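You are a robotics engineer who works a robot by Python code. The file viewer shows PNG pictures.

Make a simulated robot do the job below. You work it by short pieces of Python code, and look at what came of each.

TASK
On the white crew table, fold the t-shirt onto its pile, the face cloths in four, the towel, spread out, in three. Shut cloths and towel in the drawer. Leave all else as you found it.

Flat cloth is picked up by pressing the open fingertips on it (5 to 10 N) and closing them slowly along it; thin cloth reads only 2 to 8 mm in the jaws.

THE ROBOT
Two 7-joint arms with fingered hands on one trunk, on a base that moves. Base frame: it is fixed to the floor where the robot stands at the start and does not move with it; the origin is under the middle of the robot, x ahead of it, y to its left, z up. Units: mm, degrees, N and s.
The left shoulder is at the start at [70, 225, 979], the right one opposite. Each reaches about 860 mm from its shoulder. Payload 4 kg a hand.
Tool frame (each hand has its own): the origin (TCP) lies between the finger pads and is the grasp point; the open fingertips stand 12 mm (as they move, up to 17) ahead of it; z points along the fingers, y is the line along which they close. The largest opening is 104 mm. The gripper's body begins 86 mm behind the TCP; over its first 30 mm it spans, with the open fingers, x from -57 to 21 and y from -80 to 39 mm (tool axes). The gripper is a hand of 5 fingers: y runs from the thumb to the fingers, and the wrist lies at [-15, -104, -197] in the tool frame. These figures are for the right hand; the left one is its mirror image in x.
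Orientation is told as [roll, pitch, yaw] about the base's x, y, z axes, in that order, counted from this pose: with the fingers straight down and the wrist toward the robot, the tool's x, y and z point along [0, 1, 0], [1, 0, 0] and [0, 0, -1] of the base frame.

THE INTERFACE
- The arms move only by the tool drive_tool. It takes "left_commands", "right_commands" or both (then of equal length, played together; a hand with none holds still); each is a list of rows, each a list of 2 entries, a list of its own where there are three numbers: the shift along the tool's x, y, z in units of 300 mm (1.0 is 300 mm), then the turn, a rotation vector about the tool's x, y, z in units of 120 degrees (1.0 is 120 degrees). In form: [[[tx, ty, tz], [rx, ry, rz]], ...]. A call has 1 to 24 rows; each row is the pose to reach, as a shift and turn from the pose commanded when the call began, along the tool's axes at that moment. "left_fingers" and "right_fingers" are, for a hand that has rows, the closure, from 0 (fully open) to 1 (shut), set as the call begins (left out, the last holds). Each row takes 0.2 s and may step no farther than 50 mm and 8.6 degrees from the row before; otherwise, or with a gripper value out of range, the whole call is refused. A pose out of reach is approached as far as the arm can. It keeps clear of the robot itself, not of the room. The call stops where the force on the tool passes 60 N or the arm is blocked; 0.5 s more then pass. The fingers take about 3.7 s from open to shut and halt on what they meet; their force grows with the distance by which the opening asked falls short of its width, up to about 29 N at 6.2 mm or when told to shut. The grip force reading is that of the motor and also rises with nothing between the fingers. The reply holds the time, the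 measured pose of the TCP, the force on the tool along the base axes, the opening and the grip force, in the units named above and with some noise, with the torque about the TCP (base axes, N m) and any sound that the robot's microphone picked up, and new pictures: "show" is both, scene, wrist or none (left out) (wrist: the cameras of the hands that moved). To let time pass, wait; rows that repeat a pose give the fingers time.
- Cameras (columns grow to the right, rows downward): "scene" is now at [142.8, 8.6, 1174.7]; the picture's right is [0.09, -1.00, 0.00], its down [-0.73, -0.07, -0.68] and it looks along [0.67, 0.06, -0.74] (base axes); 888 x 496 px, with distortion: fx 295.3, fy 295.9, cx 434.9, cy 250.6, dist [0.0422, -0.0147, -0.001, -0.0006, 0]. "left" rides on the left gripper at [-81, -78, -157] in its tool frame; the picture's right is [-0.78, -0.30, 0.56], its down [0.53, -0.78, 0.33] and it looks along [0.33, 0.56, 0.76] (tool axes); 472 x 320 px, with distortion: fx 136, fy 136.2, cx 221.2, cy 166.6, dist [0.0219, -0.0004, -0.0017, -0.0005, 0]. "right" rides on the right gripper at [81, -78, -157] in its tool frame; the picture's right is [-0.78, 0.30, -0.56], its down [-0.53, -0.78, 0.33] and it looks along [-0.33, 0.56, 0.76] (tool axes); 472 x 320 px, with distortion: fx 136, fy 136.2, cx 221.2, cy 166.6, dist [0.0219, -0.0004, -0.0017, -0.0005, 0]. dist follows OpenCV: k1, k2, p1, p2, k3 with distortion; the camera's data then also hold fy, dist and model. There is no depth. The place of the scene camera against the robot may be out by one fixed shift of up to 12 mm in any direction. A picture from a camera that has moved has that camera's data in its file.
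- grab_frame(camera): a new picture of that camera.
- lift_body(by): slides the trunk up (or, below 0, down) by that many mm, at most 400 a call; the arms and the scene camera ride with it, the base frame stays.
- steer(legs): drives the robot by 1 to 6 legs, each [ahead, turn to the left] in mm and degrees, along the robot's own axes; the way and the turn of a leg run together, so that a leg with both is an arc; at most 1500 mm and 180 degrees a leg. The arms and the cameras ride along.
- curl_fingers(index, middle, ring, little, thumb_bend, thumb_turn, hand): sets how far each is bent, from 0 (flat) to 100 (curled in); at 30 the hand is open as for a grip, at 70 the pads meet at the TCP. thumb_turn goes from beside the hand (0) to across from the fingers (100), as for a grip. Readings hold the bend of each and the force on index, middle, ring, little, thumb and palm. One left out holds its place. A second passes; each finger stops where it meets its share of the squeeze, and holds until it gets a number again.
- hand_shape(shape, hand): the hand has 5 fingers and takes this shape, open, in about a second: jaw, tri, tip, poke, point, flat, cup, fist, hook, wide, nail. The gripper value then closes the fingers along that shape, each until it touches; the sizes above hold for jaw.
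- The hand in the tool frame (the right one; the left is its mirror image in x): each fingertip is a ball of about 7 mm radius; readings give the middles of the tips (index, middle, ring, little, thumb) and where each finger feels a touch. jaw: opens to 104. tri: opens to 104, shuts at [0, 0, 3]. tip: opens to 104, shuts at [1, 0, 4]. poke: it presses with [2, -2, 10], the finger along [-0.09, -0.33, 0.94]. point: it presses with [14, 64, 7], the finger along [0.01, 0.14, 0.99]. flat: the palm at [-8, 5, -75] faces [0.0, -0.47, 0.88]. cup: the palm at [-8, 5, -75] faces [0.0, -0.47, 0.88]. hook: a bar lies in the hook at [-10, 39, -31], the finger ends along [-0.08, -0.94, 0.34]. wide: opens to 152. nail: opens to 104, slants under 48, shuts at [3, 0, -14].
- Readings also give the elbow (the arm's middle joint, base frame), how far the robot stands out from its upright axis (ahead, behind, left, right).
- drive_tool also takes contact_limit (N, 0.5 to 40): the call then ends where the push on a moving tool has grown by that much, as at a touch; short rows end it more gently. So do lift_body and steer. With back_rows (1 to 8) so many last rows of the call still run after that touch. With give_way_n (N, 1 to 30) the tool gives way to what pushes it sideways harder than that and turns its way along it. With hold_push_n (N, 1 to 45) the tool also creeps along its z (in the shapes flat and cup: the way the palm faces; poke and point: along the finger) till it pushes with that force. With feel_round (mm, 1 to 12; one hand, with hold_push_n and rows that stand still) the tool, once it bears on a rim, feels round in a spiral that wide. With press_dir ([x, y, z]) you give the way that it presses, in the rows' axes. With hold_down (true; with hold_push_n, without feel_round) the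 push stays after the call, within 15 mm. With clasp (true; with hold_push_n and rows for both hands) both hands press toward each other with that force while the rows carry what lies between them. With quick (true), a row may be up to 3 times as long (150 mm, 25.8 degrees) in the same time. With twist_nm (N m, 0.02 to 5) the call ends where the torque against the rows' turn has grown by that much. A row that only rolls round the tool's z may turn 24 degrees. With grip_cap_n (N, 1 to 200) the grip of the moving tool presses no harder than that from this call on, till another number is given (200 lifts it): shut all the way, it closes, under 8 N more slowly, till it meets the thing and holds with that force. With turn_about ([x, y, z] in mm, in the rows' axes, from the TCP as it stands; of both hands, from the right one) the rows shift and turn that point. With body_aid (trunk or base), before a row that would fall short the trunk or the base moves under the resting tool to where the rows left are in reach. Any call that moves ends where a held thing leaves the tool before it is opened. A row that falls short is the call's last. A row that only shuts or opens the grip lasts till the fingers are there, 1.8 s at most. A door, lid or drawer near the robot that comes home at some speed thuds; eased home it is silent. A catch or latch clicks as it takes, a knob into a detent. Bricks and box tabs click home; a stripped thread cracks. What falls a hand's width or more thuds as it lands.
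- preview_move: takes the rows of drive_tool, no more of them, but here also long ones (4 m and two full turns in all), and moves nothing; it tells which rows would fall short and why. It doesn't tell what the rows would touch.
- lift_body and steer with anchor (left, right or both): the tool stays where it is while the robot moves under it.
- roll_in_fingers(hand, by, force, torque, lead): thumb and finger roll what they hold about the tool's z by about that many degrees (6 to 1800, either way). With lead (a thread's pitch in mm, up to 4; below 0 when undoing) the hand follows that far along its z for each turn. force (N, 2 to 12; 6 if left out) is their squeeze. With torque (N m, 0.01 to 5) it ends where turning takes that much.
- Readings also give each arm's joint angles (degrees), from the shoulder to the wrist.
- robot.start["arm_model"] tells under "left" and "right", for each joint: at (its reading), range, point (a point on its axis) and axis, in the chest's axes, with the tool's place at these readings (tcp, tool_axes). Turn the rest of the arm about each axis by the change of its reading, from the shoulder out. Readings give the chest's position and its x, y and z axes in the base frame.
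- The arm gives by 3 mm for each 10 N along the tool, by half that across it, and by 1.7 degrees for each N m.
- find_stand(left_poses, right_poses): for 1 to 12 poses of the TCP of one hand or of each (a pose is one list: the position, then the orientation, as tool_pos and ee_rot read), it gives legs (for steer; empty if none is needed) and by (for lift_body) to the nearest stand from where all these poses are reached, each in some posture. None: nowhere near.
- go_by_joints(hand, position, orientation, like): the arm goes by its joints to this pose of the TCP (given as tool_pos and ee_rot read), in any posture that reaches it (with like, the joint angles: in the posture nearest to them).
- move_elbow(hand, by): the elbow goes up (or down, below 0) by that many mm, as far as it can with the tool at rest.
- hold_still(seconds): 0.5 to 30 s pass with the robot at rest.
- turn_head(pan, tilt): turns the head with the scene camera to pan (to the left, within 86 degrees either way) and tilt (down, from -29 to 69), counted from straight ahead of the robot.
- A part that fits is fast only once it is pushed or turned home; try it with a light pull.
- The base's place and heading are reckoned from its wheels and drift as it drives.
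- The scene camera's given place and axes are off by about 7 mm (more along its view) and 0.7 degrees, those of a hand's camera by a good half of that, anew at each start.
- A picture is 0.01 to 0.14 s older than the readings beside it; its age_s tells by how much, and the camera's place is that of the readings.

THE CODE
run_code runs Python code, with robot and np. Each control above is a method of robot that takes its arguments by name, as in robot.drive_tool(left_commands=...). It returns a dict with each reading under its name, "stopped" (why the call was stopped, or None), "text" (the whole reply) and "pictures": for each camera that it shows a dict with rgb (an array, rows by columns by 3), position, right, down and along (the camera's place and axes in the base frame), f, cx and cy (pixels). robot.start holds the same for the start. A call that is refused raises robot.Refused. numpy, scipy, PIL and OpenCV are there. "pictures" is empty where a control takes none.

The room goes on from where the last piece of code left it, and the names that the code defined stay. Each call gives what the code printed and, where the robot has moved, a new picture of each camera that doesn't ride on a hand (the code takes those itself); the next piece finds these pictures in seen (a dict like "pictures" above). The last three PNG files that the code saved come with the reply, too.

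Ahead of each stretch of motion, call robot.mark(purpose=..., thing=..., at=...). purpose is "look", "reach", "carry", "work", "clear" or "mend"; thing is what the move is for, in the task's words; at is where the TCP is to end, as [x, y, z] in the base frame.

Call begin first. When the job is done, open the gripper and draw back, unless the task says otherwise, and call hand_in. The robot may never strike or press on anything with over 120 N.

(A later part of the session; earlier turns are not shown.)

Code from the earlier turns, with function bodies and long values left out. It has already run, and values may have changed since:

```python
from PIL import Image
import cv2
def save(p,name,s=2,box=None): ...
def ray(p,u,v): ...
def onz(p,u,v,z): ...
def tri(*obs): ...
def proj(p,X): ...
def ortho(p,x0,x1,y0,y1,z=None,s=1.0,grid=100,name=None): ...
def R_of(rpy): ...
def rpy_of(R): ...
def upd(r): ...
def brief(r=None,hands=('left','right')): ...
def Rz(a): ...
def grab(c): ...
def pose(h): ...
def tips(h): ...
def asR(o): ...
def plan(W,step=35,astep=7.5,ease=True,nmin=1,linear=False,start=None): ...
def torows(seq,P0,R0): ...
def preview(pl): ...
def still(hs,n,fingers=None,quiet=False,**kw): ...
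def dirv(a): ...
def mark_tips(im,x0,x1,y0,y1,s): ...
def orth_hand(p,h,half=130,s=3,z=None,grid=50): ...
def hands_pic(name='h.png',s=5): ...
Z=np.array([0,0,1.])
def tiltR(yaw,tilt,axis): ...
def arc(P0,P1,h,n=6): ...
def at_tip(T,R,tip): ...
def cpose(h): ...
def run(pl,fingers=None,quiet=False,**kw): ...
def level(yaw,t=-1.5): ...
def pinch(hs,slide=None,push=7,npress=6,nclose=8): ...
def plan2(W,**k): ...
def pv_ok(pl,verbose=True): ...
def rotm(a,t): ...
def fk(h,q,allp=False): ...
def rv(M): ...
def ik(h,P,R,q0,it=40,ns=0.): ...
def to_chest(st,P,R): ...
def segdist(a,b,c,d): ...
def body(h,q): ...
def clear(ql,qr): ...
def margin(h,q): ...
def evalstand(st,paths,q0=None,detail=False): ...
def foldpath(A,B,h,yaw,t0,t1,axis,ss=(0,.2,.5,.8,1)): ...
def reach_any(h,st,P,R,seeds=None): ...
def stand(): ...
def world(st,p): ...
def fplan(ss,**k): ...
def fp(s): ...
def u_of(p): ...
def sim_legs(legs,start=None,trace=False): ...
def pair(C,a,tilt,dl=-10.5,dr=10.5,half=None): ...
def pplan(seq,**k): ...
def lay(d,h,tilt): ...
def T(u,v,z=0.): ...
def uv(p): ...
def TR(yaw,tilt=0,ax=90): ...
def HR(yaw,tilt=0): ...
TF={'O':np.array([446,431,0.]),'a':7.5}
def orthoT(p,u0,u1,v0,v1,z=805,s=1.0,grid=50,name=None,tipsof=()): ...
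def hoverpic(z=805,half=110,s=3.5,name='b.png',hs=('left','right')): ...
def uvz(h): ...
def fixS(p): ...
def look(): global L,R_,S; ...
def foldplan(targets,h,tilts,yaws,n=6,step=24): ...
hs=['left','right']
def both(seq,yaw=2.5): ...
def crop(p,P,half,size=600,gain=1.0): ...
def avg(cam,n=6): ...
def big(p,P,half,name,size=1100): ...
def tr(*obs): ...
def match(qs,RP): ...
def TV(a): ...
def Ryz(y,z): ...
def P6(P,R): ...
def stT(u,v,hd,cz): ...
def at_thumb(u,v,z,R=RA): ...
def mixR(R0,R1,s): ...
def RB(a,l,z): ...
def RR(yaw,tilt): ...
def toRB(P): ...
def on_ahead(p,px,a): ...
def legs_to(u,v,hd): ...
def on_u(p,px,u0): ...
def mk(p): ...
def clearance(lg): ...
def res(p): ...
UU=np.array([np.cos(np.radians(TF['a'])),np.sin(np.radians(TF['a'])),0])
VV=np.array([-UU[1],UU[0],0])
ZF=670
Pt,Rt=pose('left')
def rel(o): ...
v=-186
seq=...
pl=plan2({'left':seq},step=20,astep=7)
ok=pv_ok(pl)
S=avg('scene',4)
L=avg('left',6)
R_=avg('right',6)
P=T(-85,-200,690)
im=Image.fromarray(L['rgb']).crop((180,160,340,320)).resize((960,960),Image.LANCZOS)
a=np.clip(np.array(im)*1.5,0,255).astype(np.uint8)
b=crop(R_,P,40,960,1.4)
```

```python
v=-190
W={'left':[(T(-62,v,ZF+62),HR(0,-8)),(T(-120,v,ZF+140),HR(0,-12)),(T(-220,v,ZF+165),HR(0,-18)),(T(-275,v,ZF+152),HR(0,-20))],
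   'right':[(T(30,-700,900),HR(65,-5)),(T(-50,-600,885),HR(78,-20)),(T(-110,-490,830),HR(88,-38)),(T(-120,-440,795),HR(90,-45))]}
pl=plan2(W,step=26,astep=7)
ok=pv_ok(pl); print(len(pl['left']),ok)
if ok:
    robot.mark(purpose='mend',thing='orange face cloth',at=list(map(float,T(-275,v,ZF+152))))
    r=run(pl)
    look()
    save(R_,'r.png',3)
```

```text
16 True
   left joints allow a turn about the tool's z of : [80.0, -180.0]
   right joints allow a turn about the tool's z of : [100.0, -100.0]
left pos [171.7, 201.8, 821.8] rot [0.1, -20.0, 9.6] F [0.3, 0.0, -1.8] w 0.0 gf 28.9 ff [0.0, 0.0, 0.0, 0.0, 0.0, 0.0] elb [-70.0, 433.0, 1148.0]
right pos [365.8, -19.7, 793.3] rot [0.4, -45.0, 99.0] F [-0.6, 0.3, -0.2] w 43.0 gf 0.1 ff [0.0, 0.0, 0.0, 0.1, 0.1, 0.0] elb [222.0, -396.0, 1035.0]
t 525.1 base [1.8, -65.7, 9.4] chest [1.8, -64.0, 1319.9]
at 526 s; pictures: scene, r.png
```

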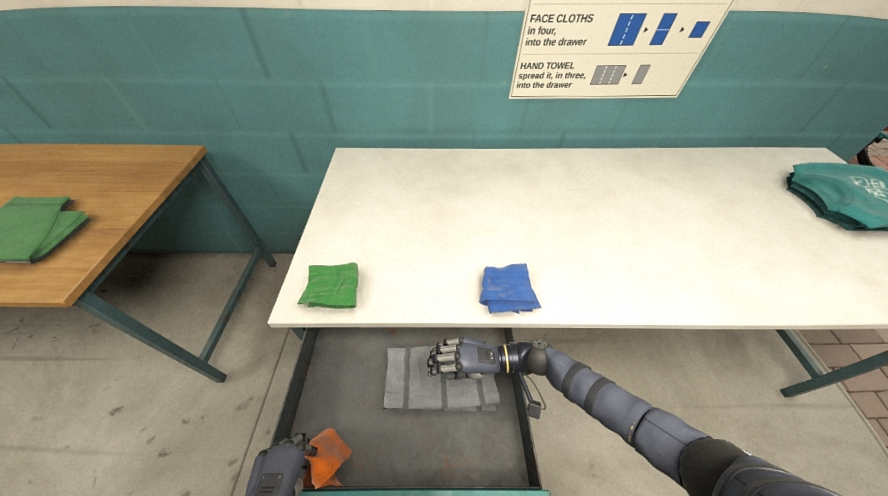

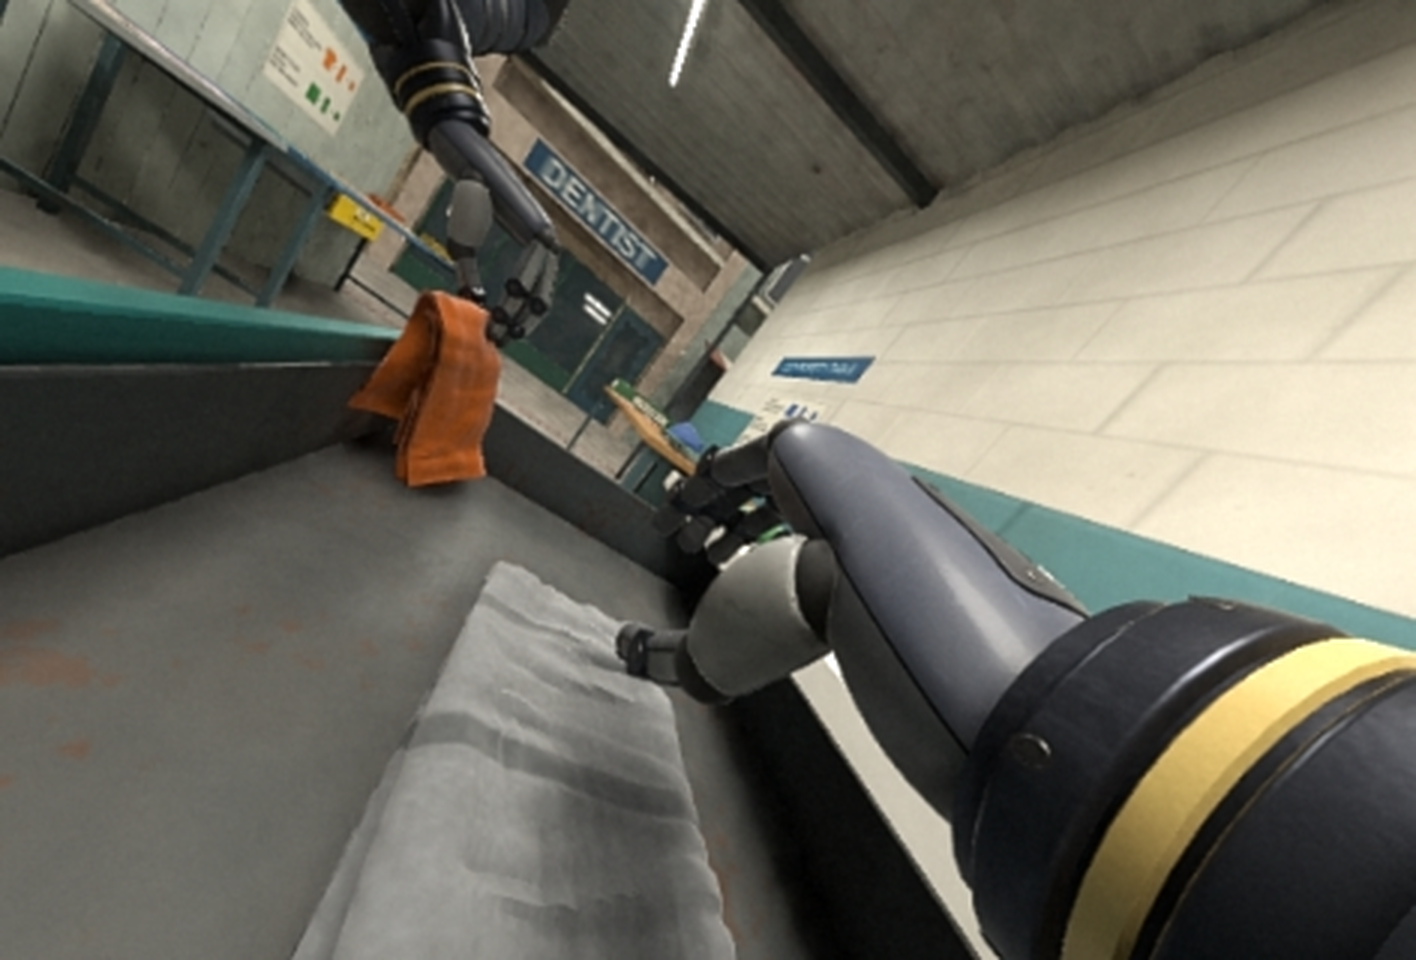

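```python
def remapP(p,X):
    o=np.array(p['position'],float); Rm=np.array([p['right'],p['down'],p['along']],float)
    c=(X.reshape(-1,3)-o)@Rm.T; zz=np.maximum(c[:,2],1e-3); x=c[:,0]/zz;y=c[:,1]/zz
    k1,k2,p1,p2,k3=p['dist']; r2=x*x+y*y; g=1+k1*r2+k2*r2*r2+k3*r2**3
    xd=x*g+2*p1*x*y+p2*(r2+2*x*x); yd=y*g+p1*(r2+2*y*y)+2*p2*x*y
    mx=(p['f']*xd+p['cx']); my=(p.get('fy',p['f'])*yd+p['cy']); mx[(c[:,2]<=0)|(r2>9)]=-10
    return cv2.remap(p['rgb'],mx.reshape(X.shape[:2]).astype(np.float32),my.reshape(X.shape[:2]).astype(np.float32),cv2.INTER_CUBIC)
def side(p,axis,c,a0,a1,z0,z1,s=4,gain=1.5):
    A,ZZ=np.meshgrid(np.linspace(a0,a1,int(abs(a1-a0)*s)),np.linspace(z1,z0,int((z1-z0)*s)))
    X=TF['O']+(A[...,None]*UU+c*VV if axis=='u' else c*UU+A[...,None]*VV)+ZZ[...,None]*Z
    im=np.clip(remapP(p,X).astype(float)*gain,0,255).astype(np.uint8).copy()
    for a in range(int(min(a0,a1))//25*25,int(max(a0,a1))+1,25):
        x=int(abs(a-a0)*s); cv2.line(im,(x,0),(x,12),(255,255,0),1); cv2.putText(im,str(a),(x+2,24),0,.4,(255,255,0),1)
    for z in range(z0//20*20+10,z1,20):
        y=int((z1-z)*s); cv2.line(im,(0,y),(12 if z!=670 else im.shape[1],y),(255,255,0),1); cv2.putText(im,str(z),(14,y+4),0,.4,(255,255,0),1)
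    return im
R_=avg('right',5);L=avg('left',3)
a=side(R_,'u',-230,-370,-150,640,860)
b=np.array(Image.fromarray(np.clip(L['rgb']*1.4,0,255).astype(np.uint8)).crop((160,110,360,310)).resize((880,880),Image.LANCZOS))
Image.fromarray(np.hstack([a,b])).save('b.png')
```

```text
at 526 s; pictures: b.png
```

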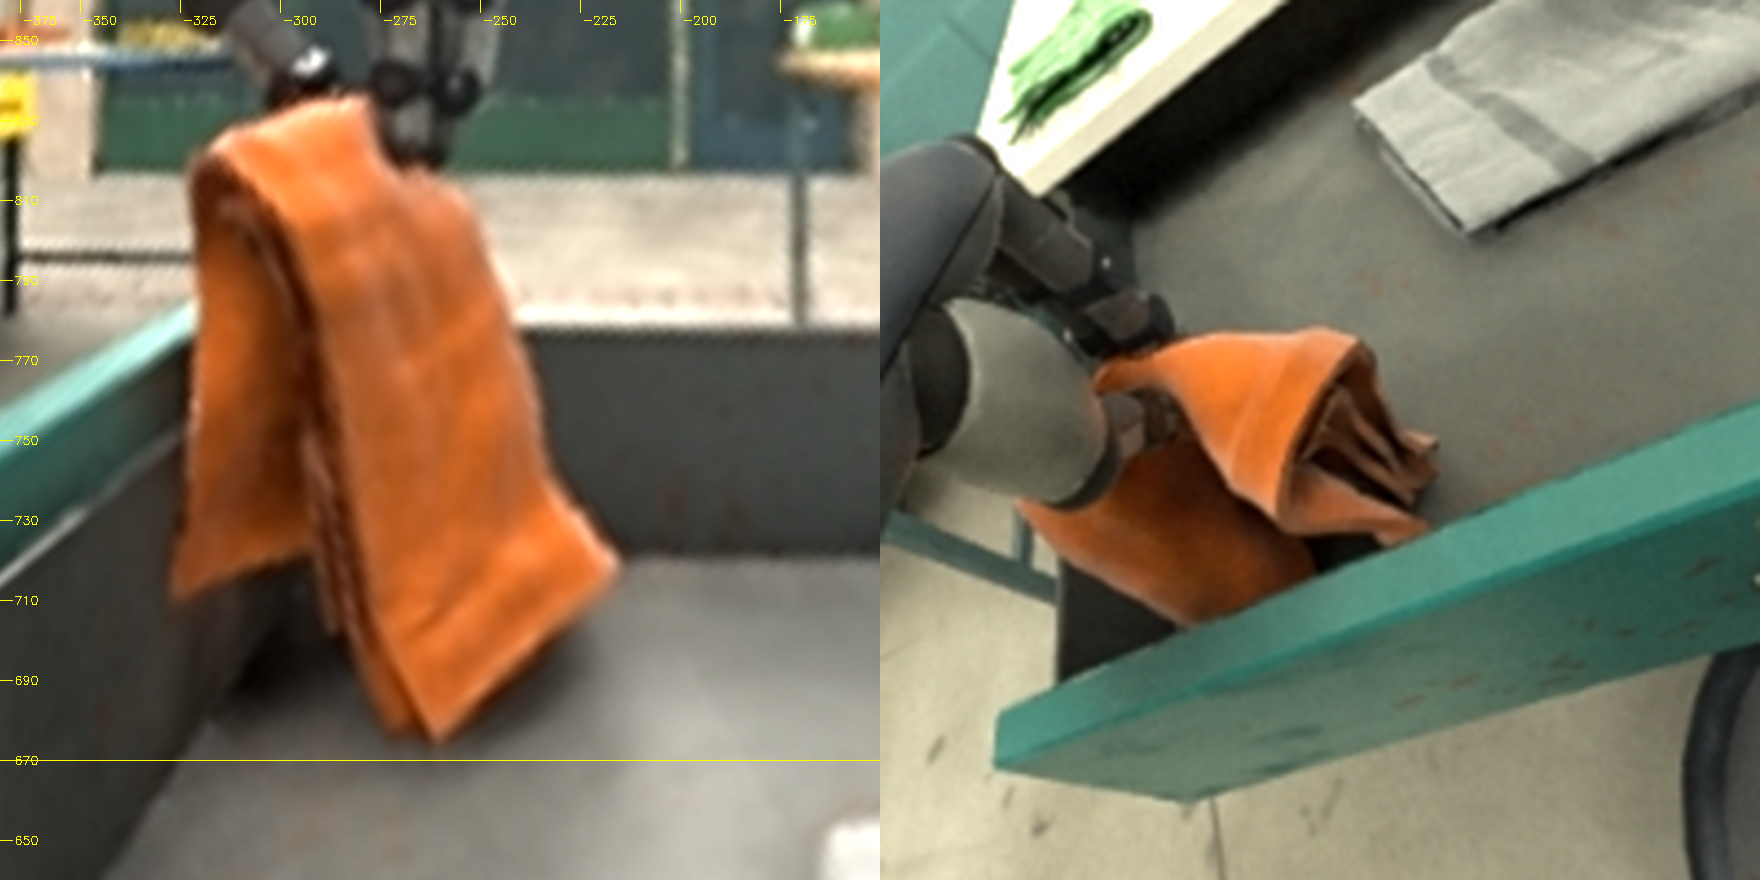

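```python
u=-112
seq=[(T(-255,-175,880),HR(-15,-10)),(T(-200,-110,930),HR(-50,0)),(T(-130,-30,930),HR(-85,8)),(T(u,-8,895),HR(-90,12)),(T(u,-22,850),HR(-90,15)),(T(u,-65,830),HR(-90,18)),(T(u,-122,798),HR(-90,20)),(T(u,-175,760),HR(-90,22))]
seq2=[(T(u,-215,728),HR(-90,22)),(T(u,-243,ZF+30),HR(-90,22))]
W={'left':seq,'right':[(T(-120-10*i/8,-440-90*(i+1)/8,795+45*(i+1)/8),HR(90,-45+10*(i+1)/8)) for i in range(8)]}
pl=plan2(W,step=24,astep=8)
ok=pv_ok(pl) and pv_ok(plan2({'left':seq+seq2},step=24,astep=8)); print(len(pl['left']),ok)
if ok:
    robot.mark(purpose='carry',thing='orange face cloth',at=list(map(float,T(u,-243,ZF+30))))
    r=run(pl)
    look()
    P=T(-110,-130,750)
    Image.fromarray(np.hstack([crop(S,P,55,gain=1.3),crop(L,P,100,gain=1.3),crop(R_,P,55,gain=1.3)])).save('b.png')
```

```text
24 True
   left joints allow a turn about the tool's z of : [260.0, -40.0]
   right joints allow a turn about the tool's z of : [100.0, -130.0]
left pos [330.3, 243.0, 759.6] rot [-0.2, 21.7, -81.1] F [-1.2, -0.5, 0.3] w 0.0 gf 29.2 ff [0.1, 0.0, 0.0, 0.0, 0.0, 0.0] elb [66.0, 382.0, 1069.0]
right pos [371.7, -109.3, 841.0] rot [-0.4, -34.9, 99.5] F [-0.5, 0.7, -1.3] w 43.0 gf 0.1 ff [0.0, 0.1, 0.1, 0.0, 0.0, 0.0] elb [219.0, -488.0, 1094.0]
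t 532.2 base [1.8, -65.7, 9.4] chest [1.7, -63.8, 1320.2]
at 532 s; pictures: scene, b.png
```

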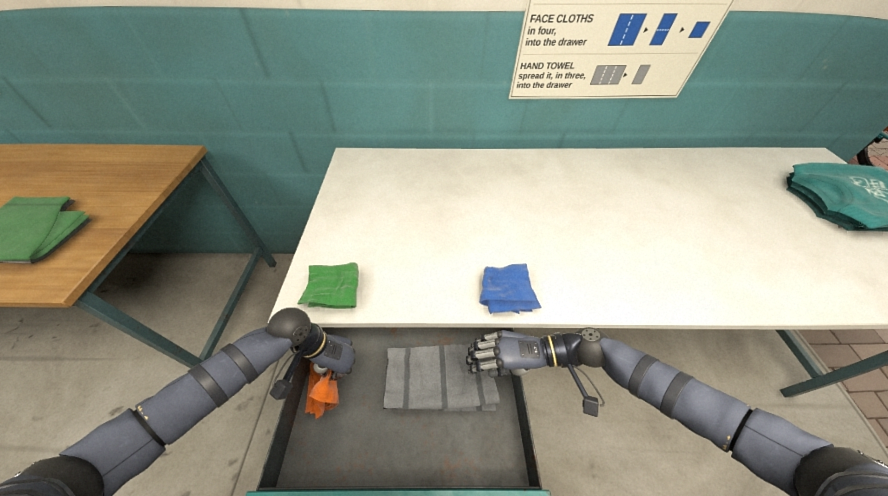

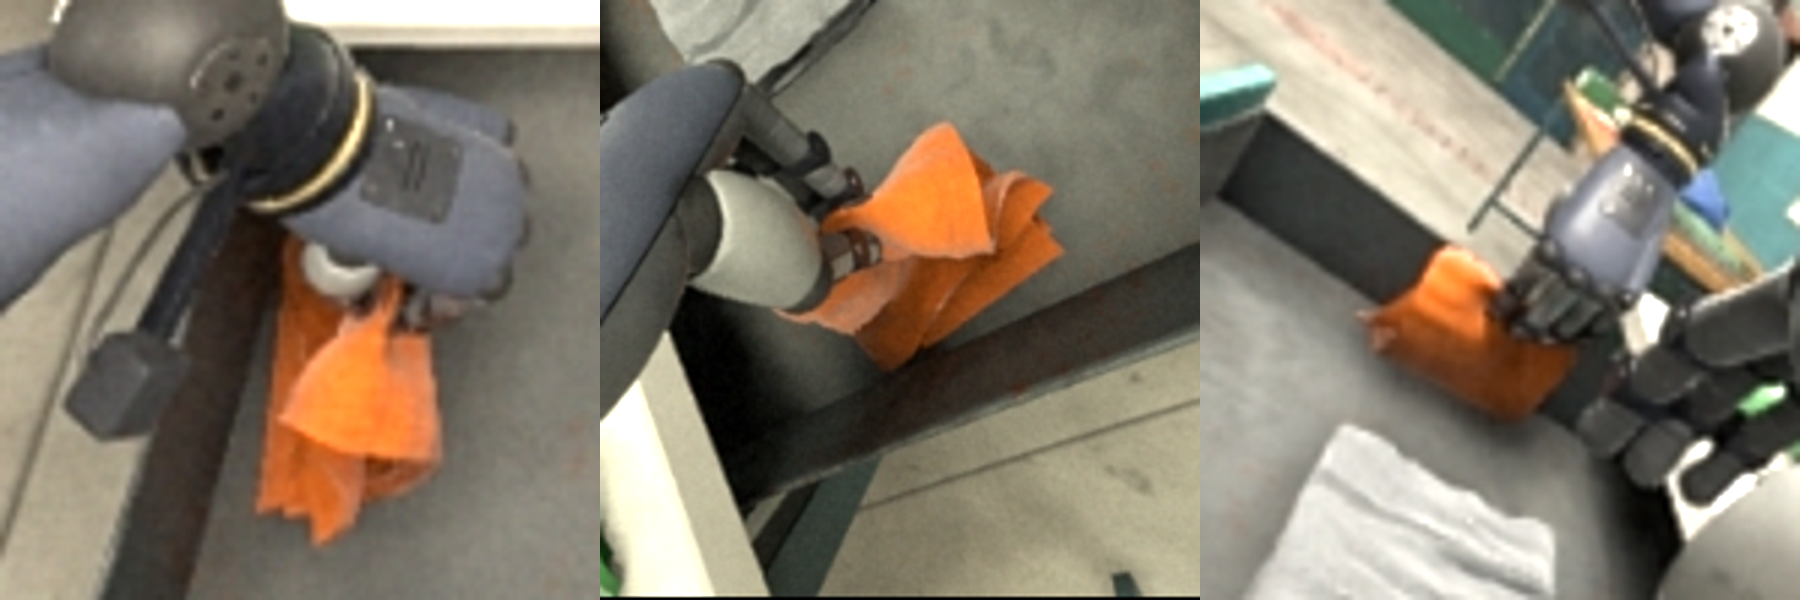

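```python
pl=plan2({'left':[(T(u,-215,728),HR(-90,22)),(T(u,-250,ZF+30),HR(-90,22))]},step=15)
r=run(pl)
look()
P=T(-110,-180,690)
Image.fromarray(np.hstack([crop(S,P,55,gain=1.3),crop(L,P,100,gain=1.3),crop(R_,P,55,gain=1.3)])).save('b.png')
```

```text
left joints allow a turn about the tool's z of : [270.0, -30.0]
left pos [343.0, 169.9, 699.7] rot [0.2, 22.0, -80.3] F [-1.1, 0.7, 0.2] w 0.0 gf 28.9 ff [0.0, 0.1, 0.0, 0.1, 0.1, 0.0] elb [91.0, 321.0, 1032.0]
t 534.4 base [1.8, -65.7, 9.4] chest [1.6, -63.9, 1320.2]
at 534 s; pictures: scene, b.png
```

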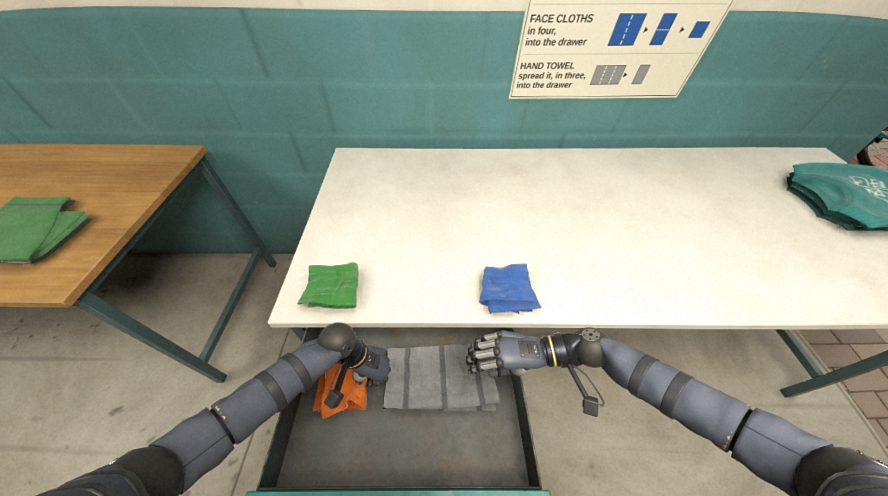

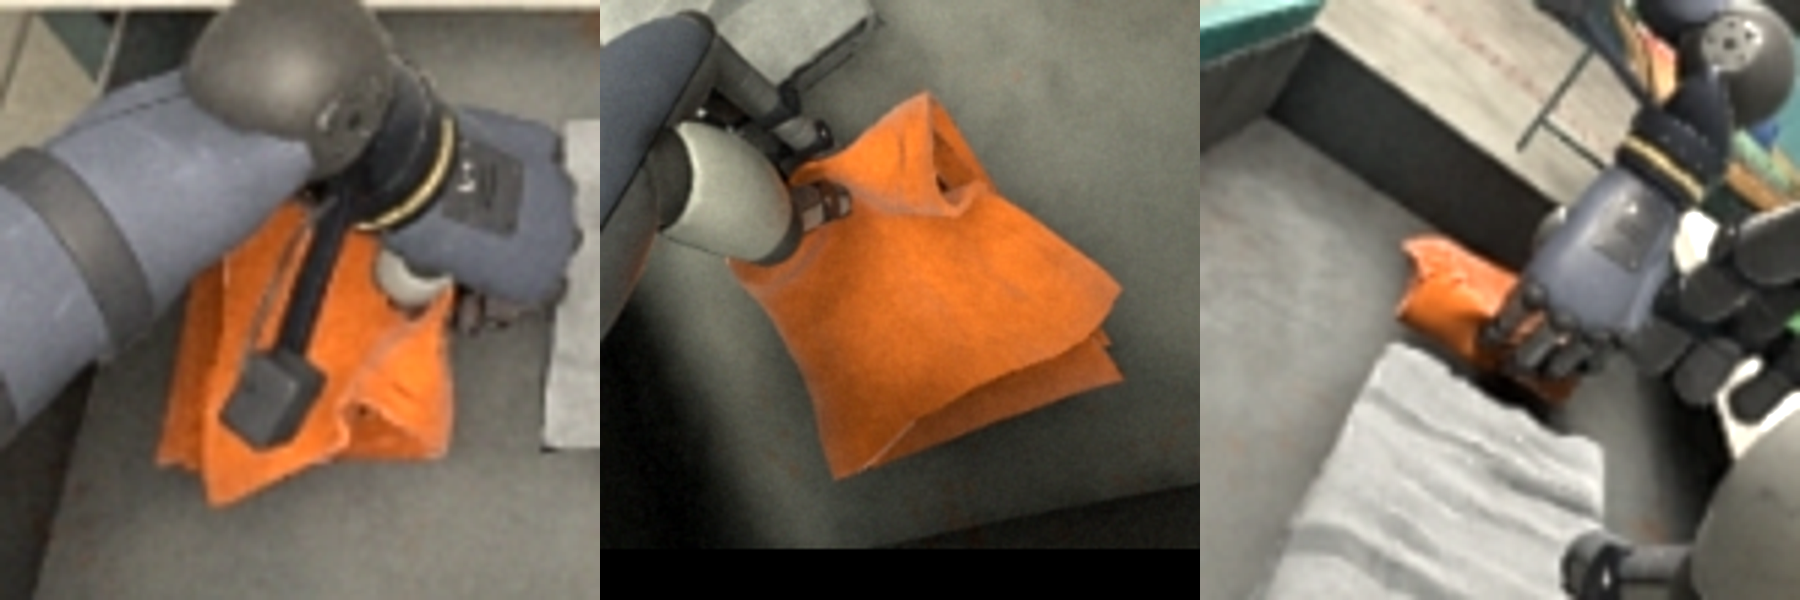

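```python
robot.mark(purpose='clear',thing='orange face cloth',at=list(map(float,T(-112,-262,830))))
r=still(['left'],4,fingers={'left':0.68},quiet=True)
pl=plan2({'left':[(T(u,-262,ZF+46),HR(-90,20)),(T(u-3,-270,ZF+95),HR(-90,14)),(T(-105,-262,860),HR(-88,6))]},step=22)
r=run(pl)
S=avg('scene',3);L=avg('left',3);R_=avg('right',3)
im=orthoT(S,-230,10,-320,-70,z=685,s=2.8,grid=25); im2=orthoT(L,-230,10,-320,-70,z=685,s=2.8,grid=25)
Image.fromarray(np.clip(np.hstack([im,im2])*1.3,0,255).astype(np.uint8)).save('s.png')
Image.fromarray(side(R_,'u',-250,-230,10,650,770,s=4)).save('b.png')
```

```text
left joints allow a turn about the tool's z of : [270.0, -50.0]
left pos [350.9, 158.8, 860.0] rot [0.0, 6.2, -78.4] F [-0.7, -1.1, -0.2] w 34.5 gf 0.0 ff [0.0, 0.1, 0.1, 0.1, 0.1, 0.0] elb [70.0, 379.0, 1067.0]
t 538.2 base [1.8, -65.7, 9.4] chest [1.7, -64.0, 1320.2]
at 538 s; pictures: scene, s.png, b.png
```

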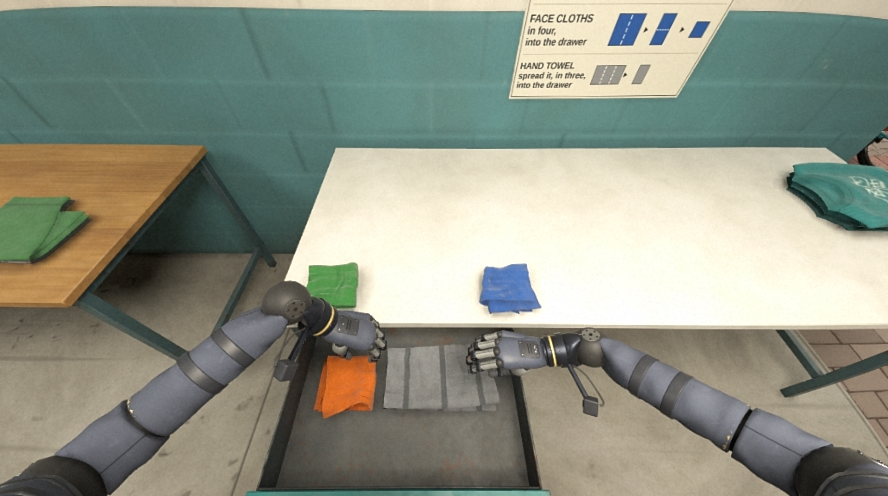

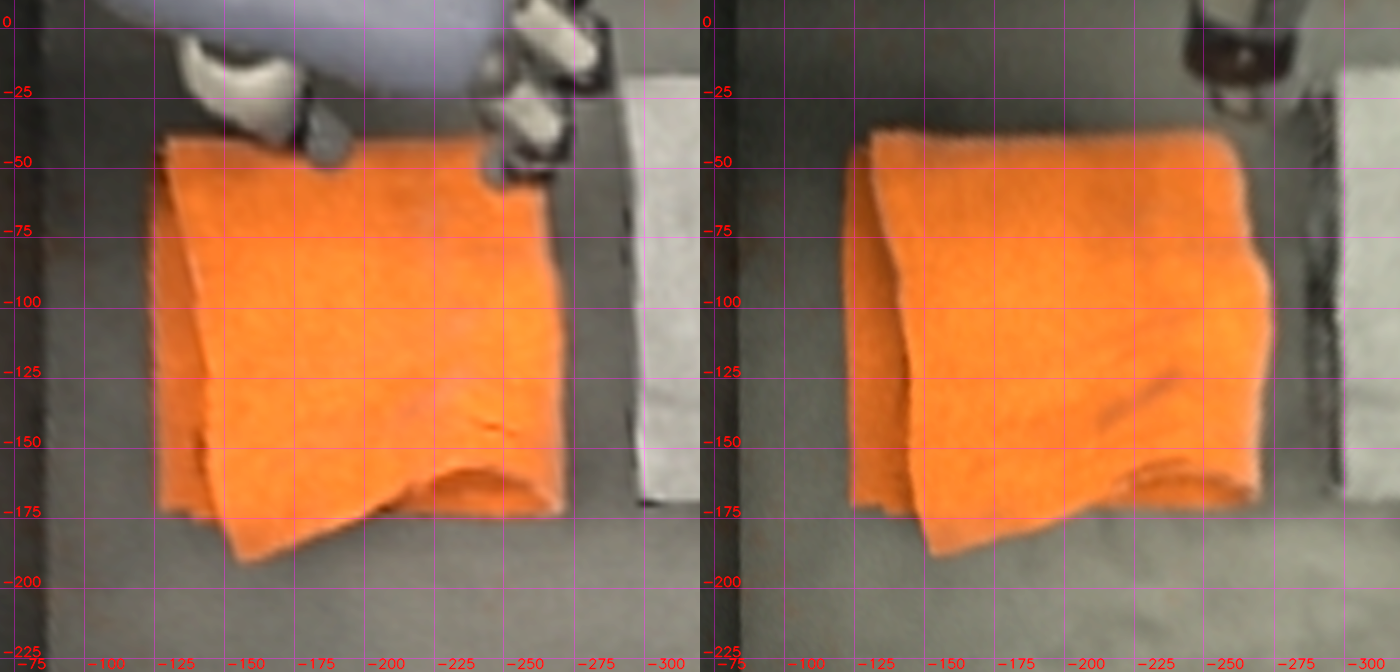

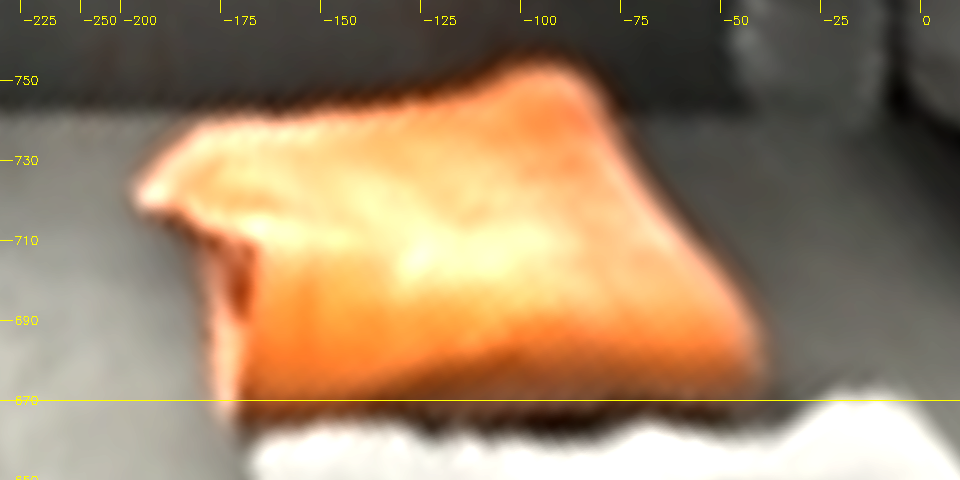

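```python
W={'left':[(T(-40,-235,885),HR(-86,5)),(T(70,-200,888),HR(-83,5)),(T(108,-194,872),HR(-82,6))],
   'right':[(T(-90,-560,880),HR(86,-22)),(T(40,-575,895),HR(80,-3)),(T(108,-575,880),HR(77,6))]}
pl=plan2(W,step=26,astep=7)
ok=pv_ok(pl); print(len(pl['left']),ok)
if ok:
    robot.mark(purpose='reach',thing='green face cloth',at=list(map(float,T(108,-194,818))))
    r=run(pl,fingers={'left':0.58,'right':0.58})
    S=avg('scene',3);L=avg('left',3);R_=avg('right',3)
    ims=[orthoT(p,10,220,-250,-40,z=818,s=2.8,grid=25,tipsof=('left',)) for p in (S,L)]
    Image.fromarray(np.hstack(ims)).save('b.png')
    ims=[orthoT(p,0,210,-725,-515,z=818,s=3.5,grid=25,tipsof=('right',)) for p in (S,R_)]
    Image.fromarray(np.hstack(ims)).save('s.png')
```

```text
12 True
   left joints allow a turn about the tool's z of : [30.0, -60.0]
   right joints allow a turn about the tool's z of : [190.0, -40.0]
left pos [551.4, 260.2, 872.1] rot [-0.1, 5.7, -72.7] F [-0.8, 0.3, -0.2] w 43.7 gf 0.1 ff [0.0, 0.0, 0.0, 0.1, 0.1, 0.0] elb [233.0, 334.0, 1114.0]
right pos [612.6, -114.2, 880.0] rot [0.1, 6.1, 86.6] F [-1.1, 0.5, -2.2] w 43.0 gf 0.0 ff [0.0, 0.0, 0.0, 0.0, 0.1, 0.1] elb [383.9, -378.0, 1171.0]
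t 541.2 base [1.8, -65.7, 9.4] chest [1.5, -64.1, 1320.0]
at 541 s; pictures: scene, b.png, s.png
```

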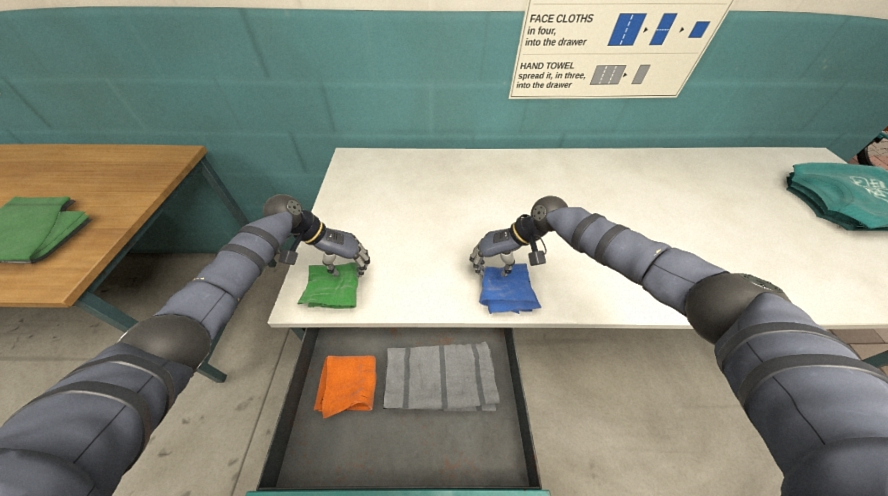

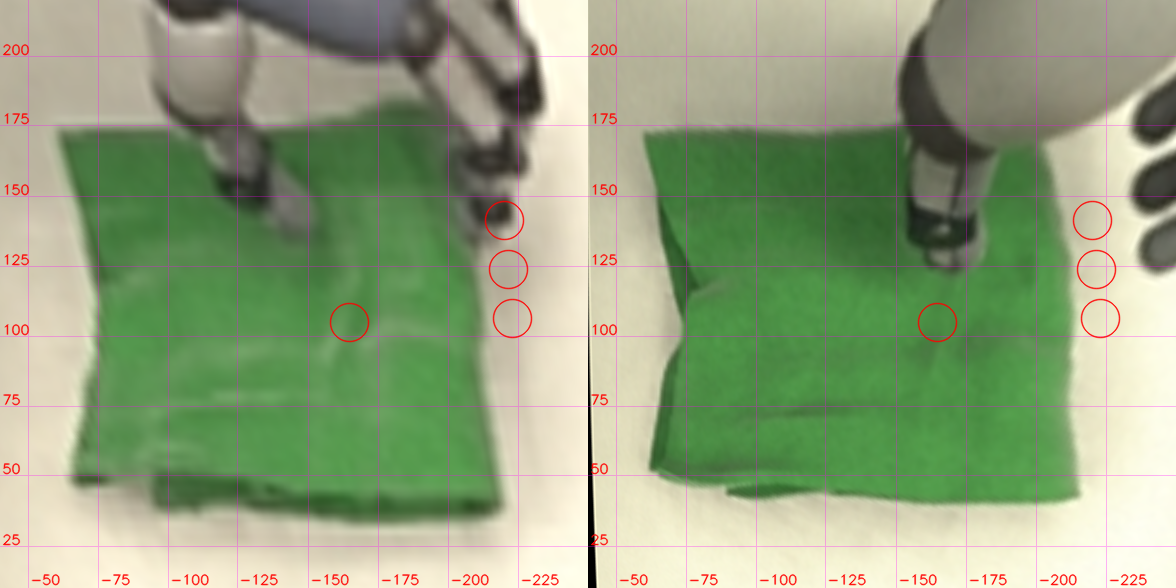

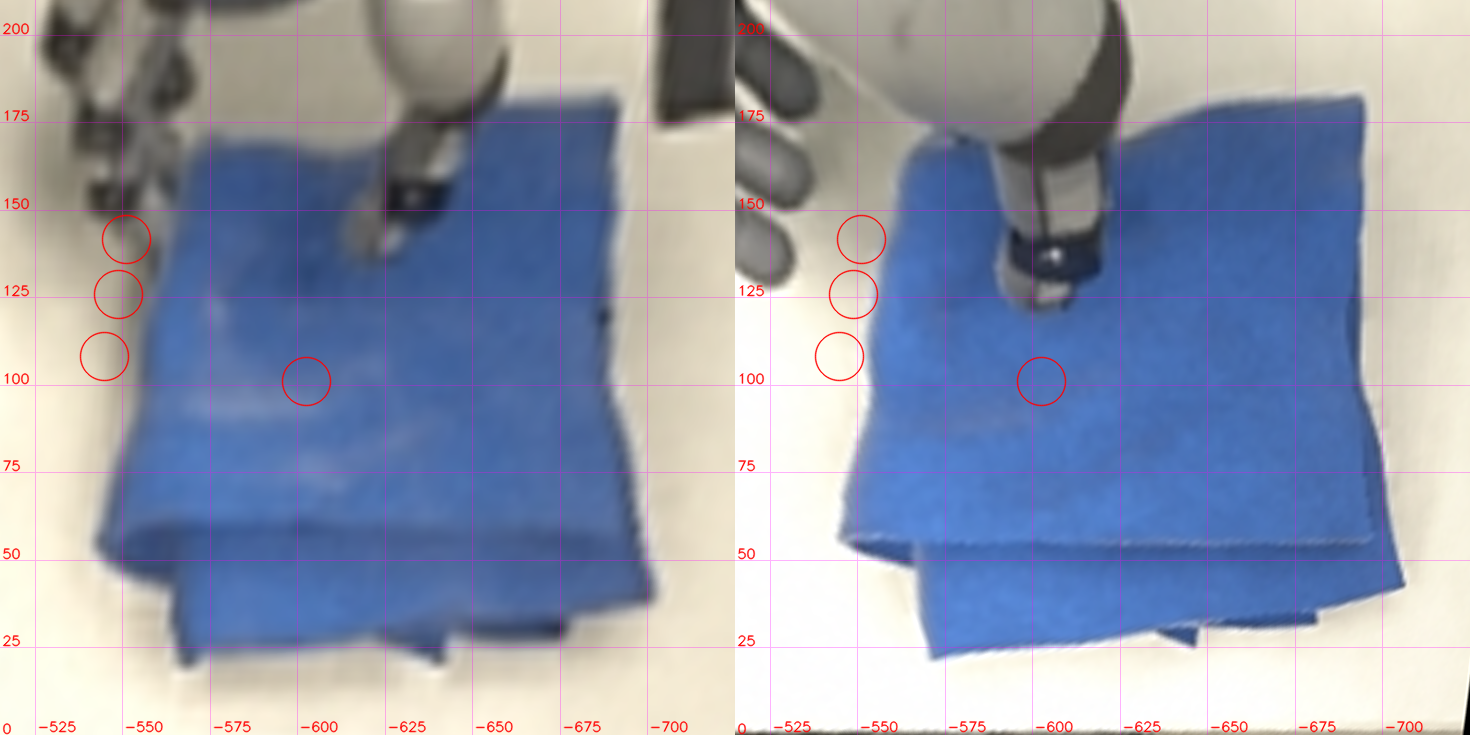

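```python
look(); S=avg('scene',4)
Image.fromarray(S['rgb']).resize((1776,992),Image.LANCZOS).save('s.png')
orthoT(S,-50,300,-800,50,z=808,s=1.7,name='o.png',tipsof=hs)
Image.fromarray(np.hstack([cv2.resize(L['rgb'],None,fx=2,fy=2,interpolation=cv2.INTER_CUBIC),cv2.resize(R_['rgb'],None,fx=2,fy=2,interpolation=cv2.INTER_CUBIC)])).save('h.png')
brief()
for h in hs: print(h,uvz(h),[np.r_[uv(t),t[2]].round(0).tolist() for t in tips(h)])
```

```text
left pos [551.4, 260.2, 872.1] rot [-0.1, 5.7, -72.7] F [-0.8, 0.3, -0.2] w 43.7 gf 0.1 ff [0.0, 0.0, 0.0, 0.1, 0.1, 0.0] elb [233.0, 334.0, 1114.0]
right pos [612.6, -114.2, 880.0] rot [0.1, 6.1, 86.6] F [-1.1, 0.5, -2.2] w 43.0 gf 0.0 ff [0.0, 0.0, 0.0, 0.0, 0.1, 0.1] elb [383.9, -378.0, 1171.0]
t 541.2 base [1.8, -65.7, 9.4] chest [1.5, -64.1, 1320.0]
left [ 108.8 -194.8  872.1] [[106.0, -223.0, 865.0], [124.0, -222.0, 865.0], [141.0, -220.0, 868.0], [155.0, -222.0, 881.0], [105.0, -165.0, 873.0]]
right [ 108.  -574.2  880. ] [[108.0, -545.0, 874.0], [126.0, -549.0, 873.0], [142.0, -551.0, 875.0], [156.0, -552.0, 889.0], [101.0, -603.0, 881.0]]
at 541 s; pictures: s.png, o.png, h.png
```

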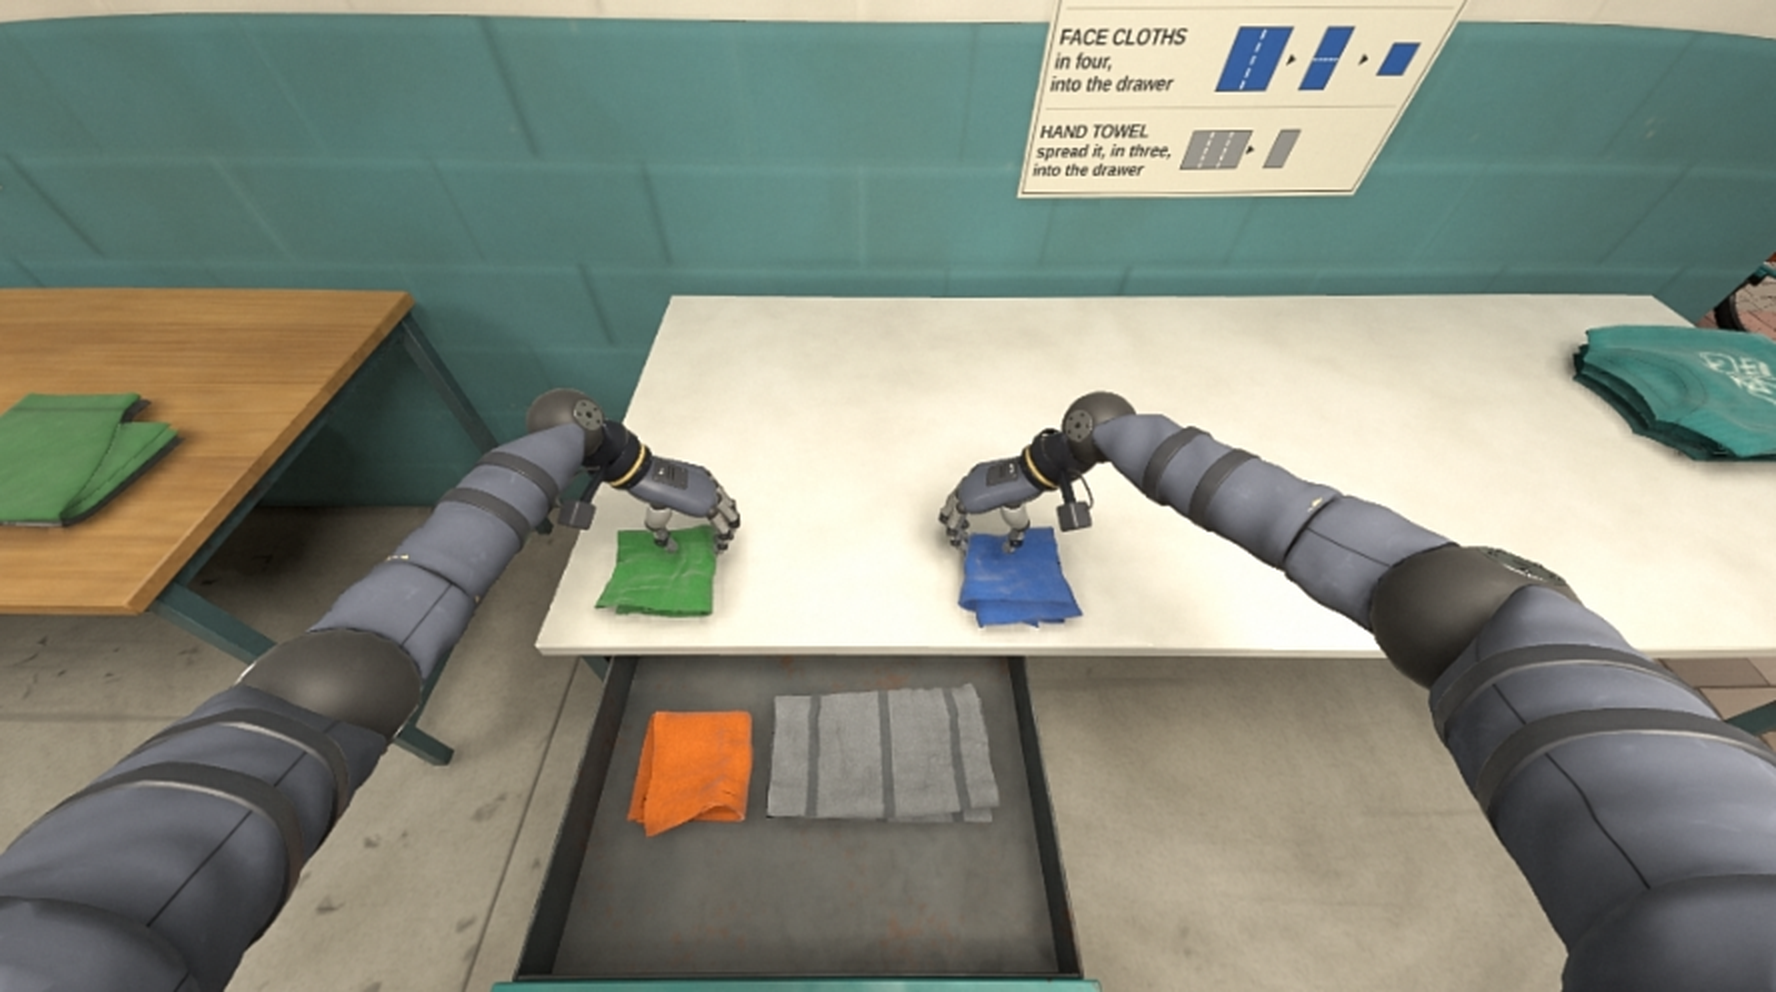

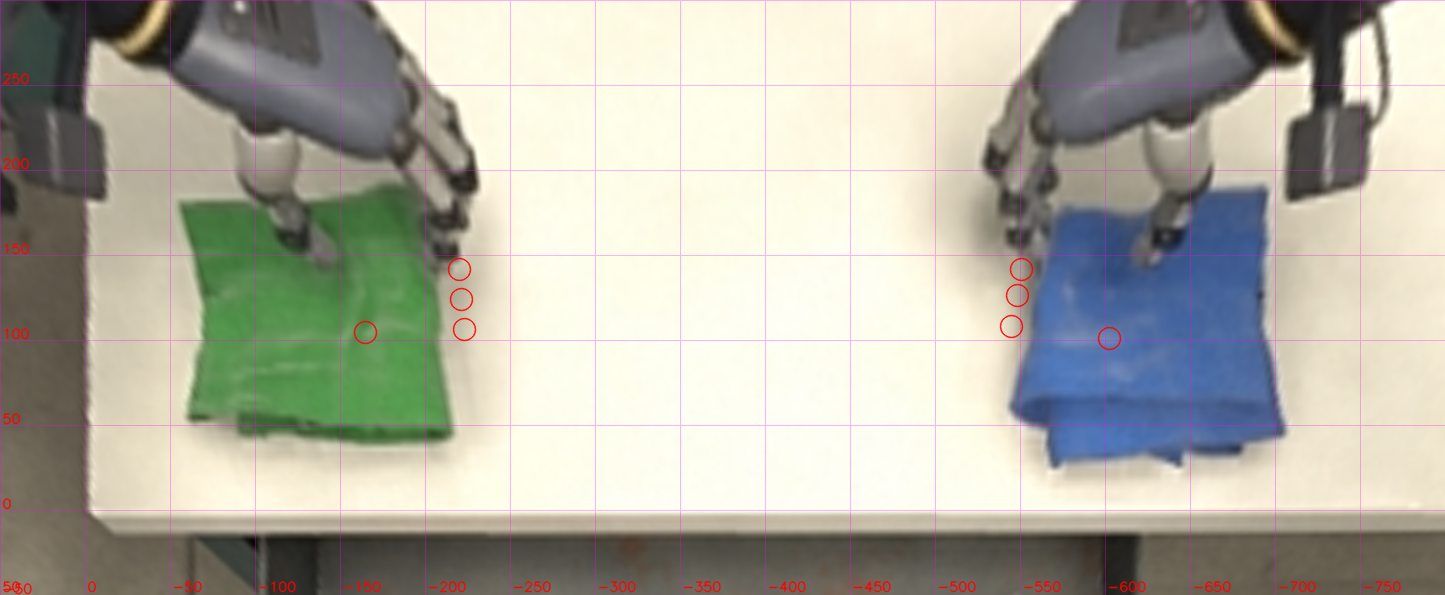

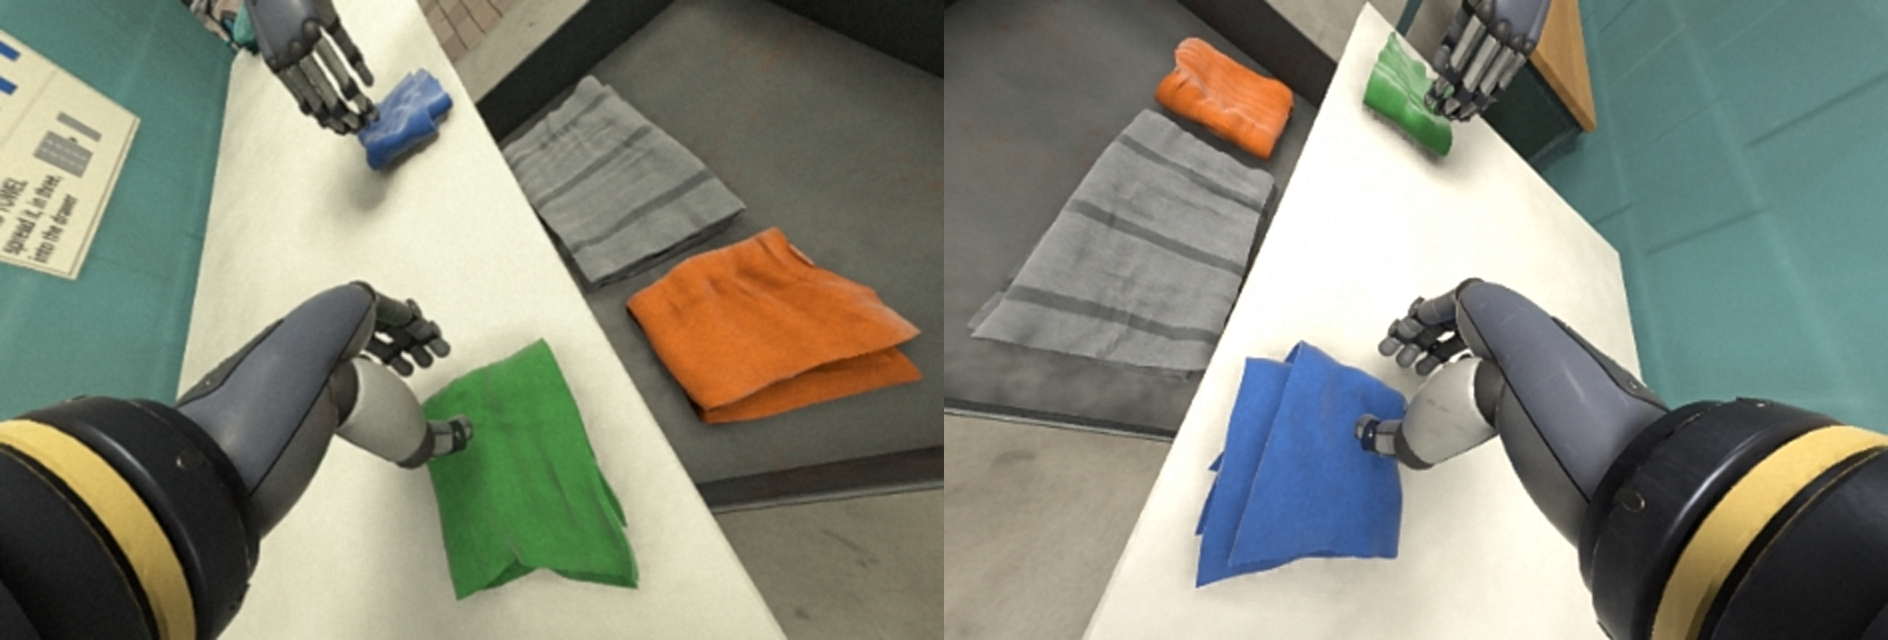

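```python
def sweepL(u,vend,u0=107):
    return [(T(u0-15,-180,945),HR(-84,6)),(T(u+120,-50,950),HR(-90,8)),(T(u+10,0,930),HR(-90,10)),(T(u,-8,895),HR(-90,12)),(T(u,-22,850),HR(-90,15)),(T(u,-65,830),HR(-90,18)),(T(u,-122,798),HR(-90,20)),(T(u,-175,760),HR(-90,22)),(T(u,-215,728),HR(-90,22)),(T(u,vend,ZF+30),HR(-90,22))]
def sweepR(u,vend,u0=103):
    m=lambda v:-715-v
    return [(T(u0-15,-585,945),HR(82,6)),(T(u+120,m(-50),950),HR(90,8)),(T(u+10,m(0),930),HR(90,10)),(T(u,m(-8),895),HR(90,12)),(T(u,m(-22),850),HR(90,15)),(T(u,m(-65),830),HR(90,18)),(T(u,m(-122),798),HR(90,20)),(T(u,m(-175),760),HR(90,22)),(T(u,m(-215),728),HR(90,22)),(T(u,vend,ZF+30),HR(90,22))]
for u in(-250,-240):
    print(u,pv_ok(plan2({'left':sweepL(u,-290)})),pv_ok(plan2({'right':sweepR(u,-425)})))
orthoT(S,-360,30,-680,-40,z=ZF+5,s=2.2,name='o.png')
```

```text
-250 True True
-240 True True
at 541 s; pictures: scene, o.png
```

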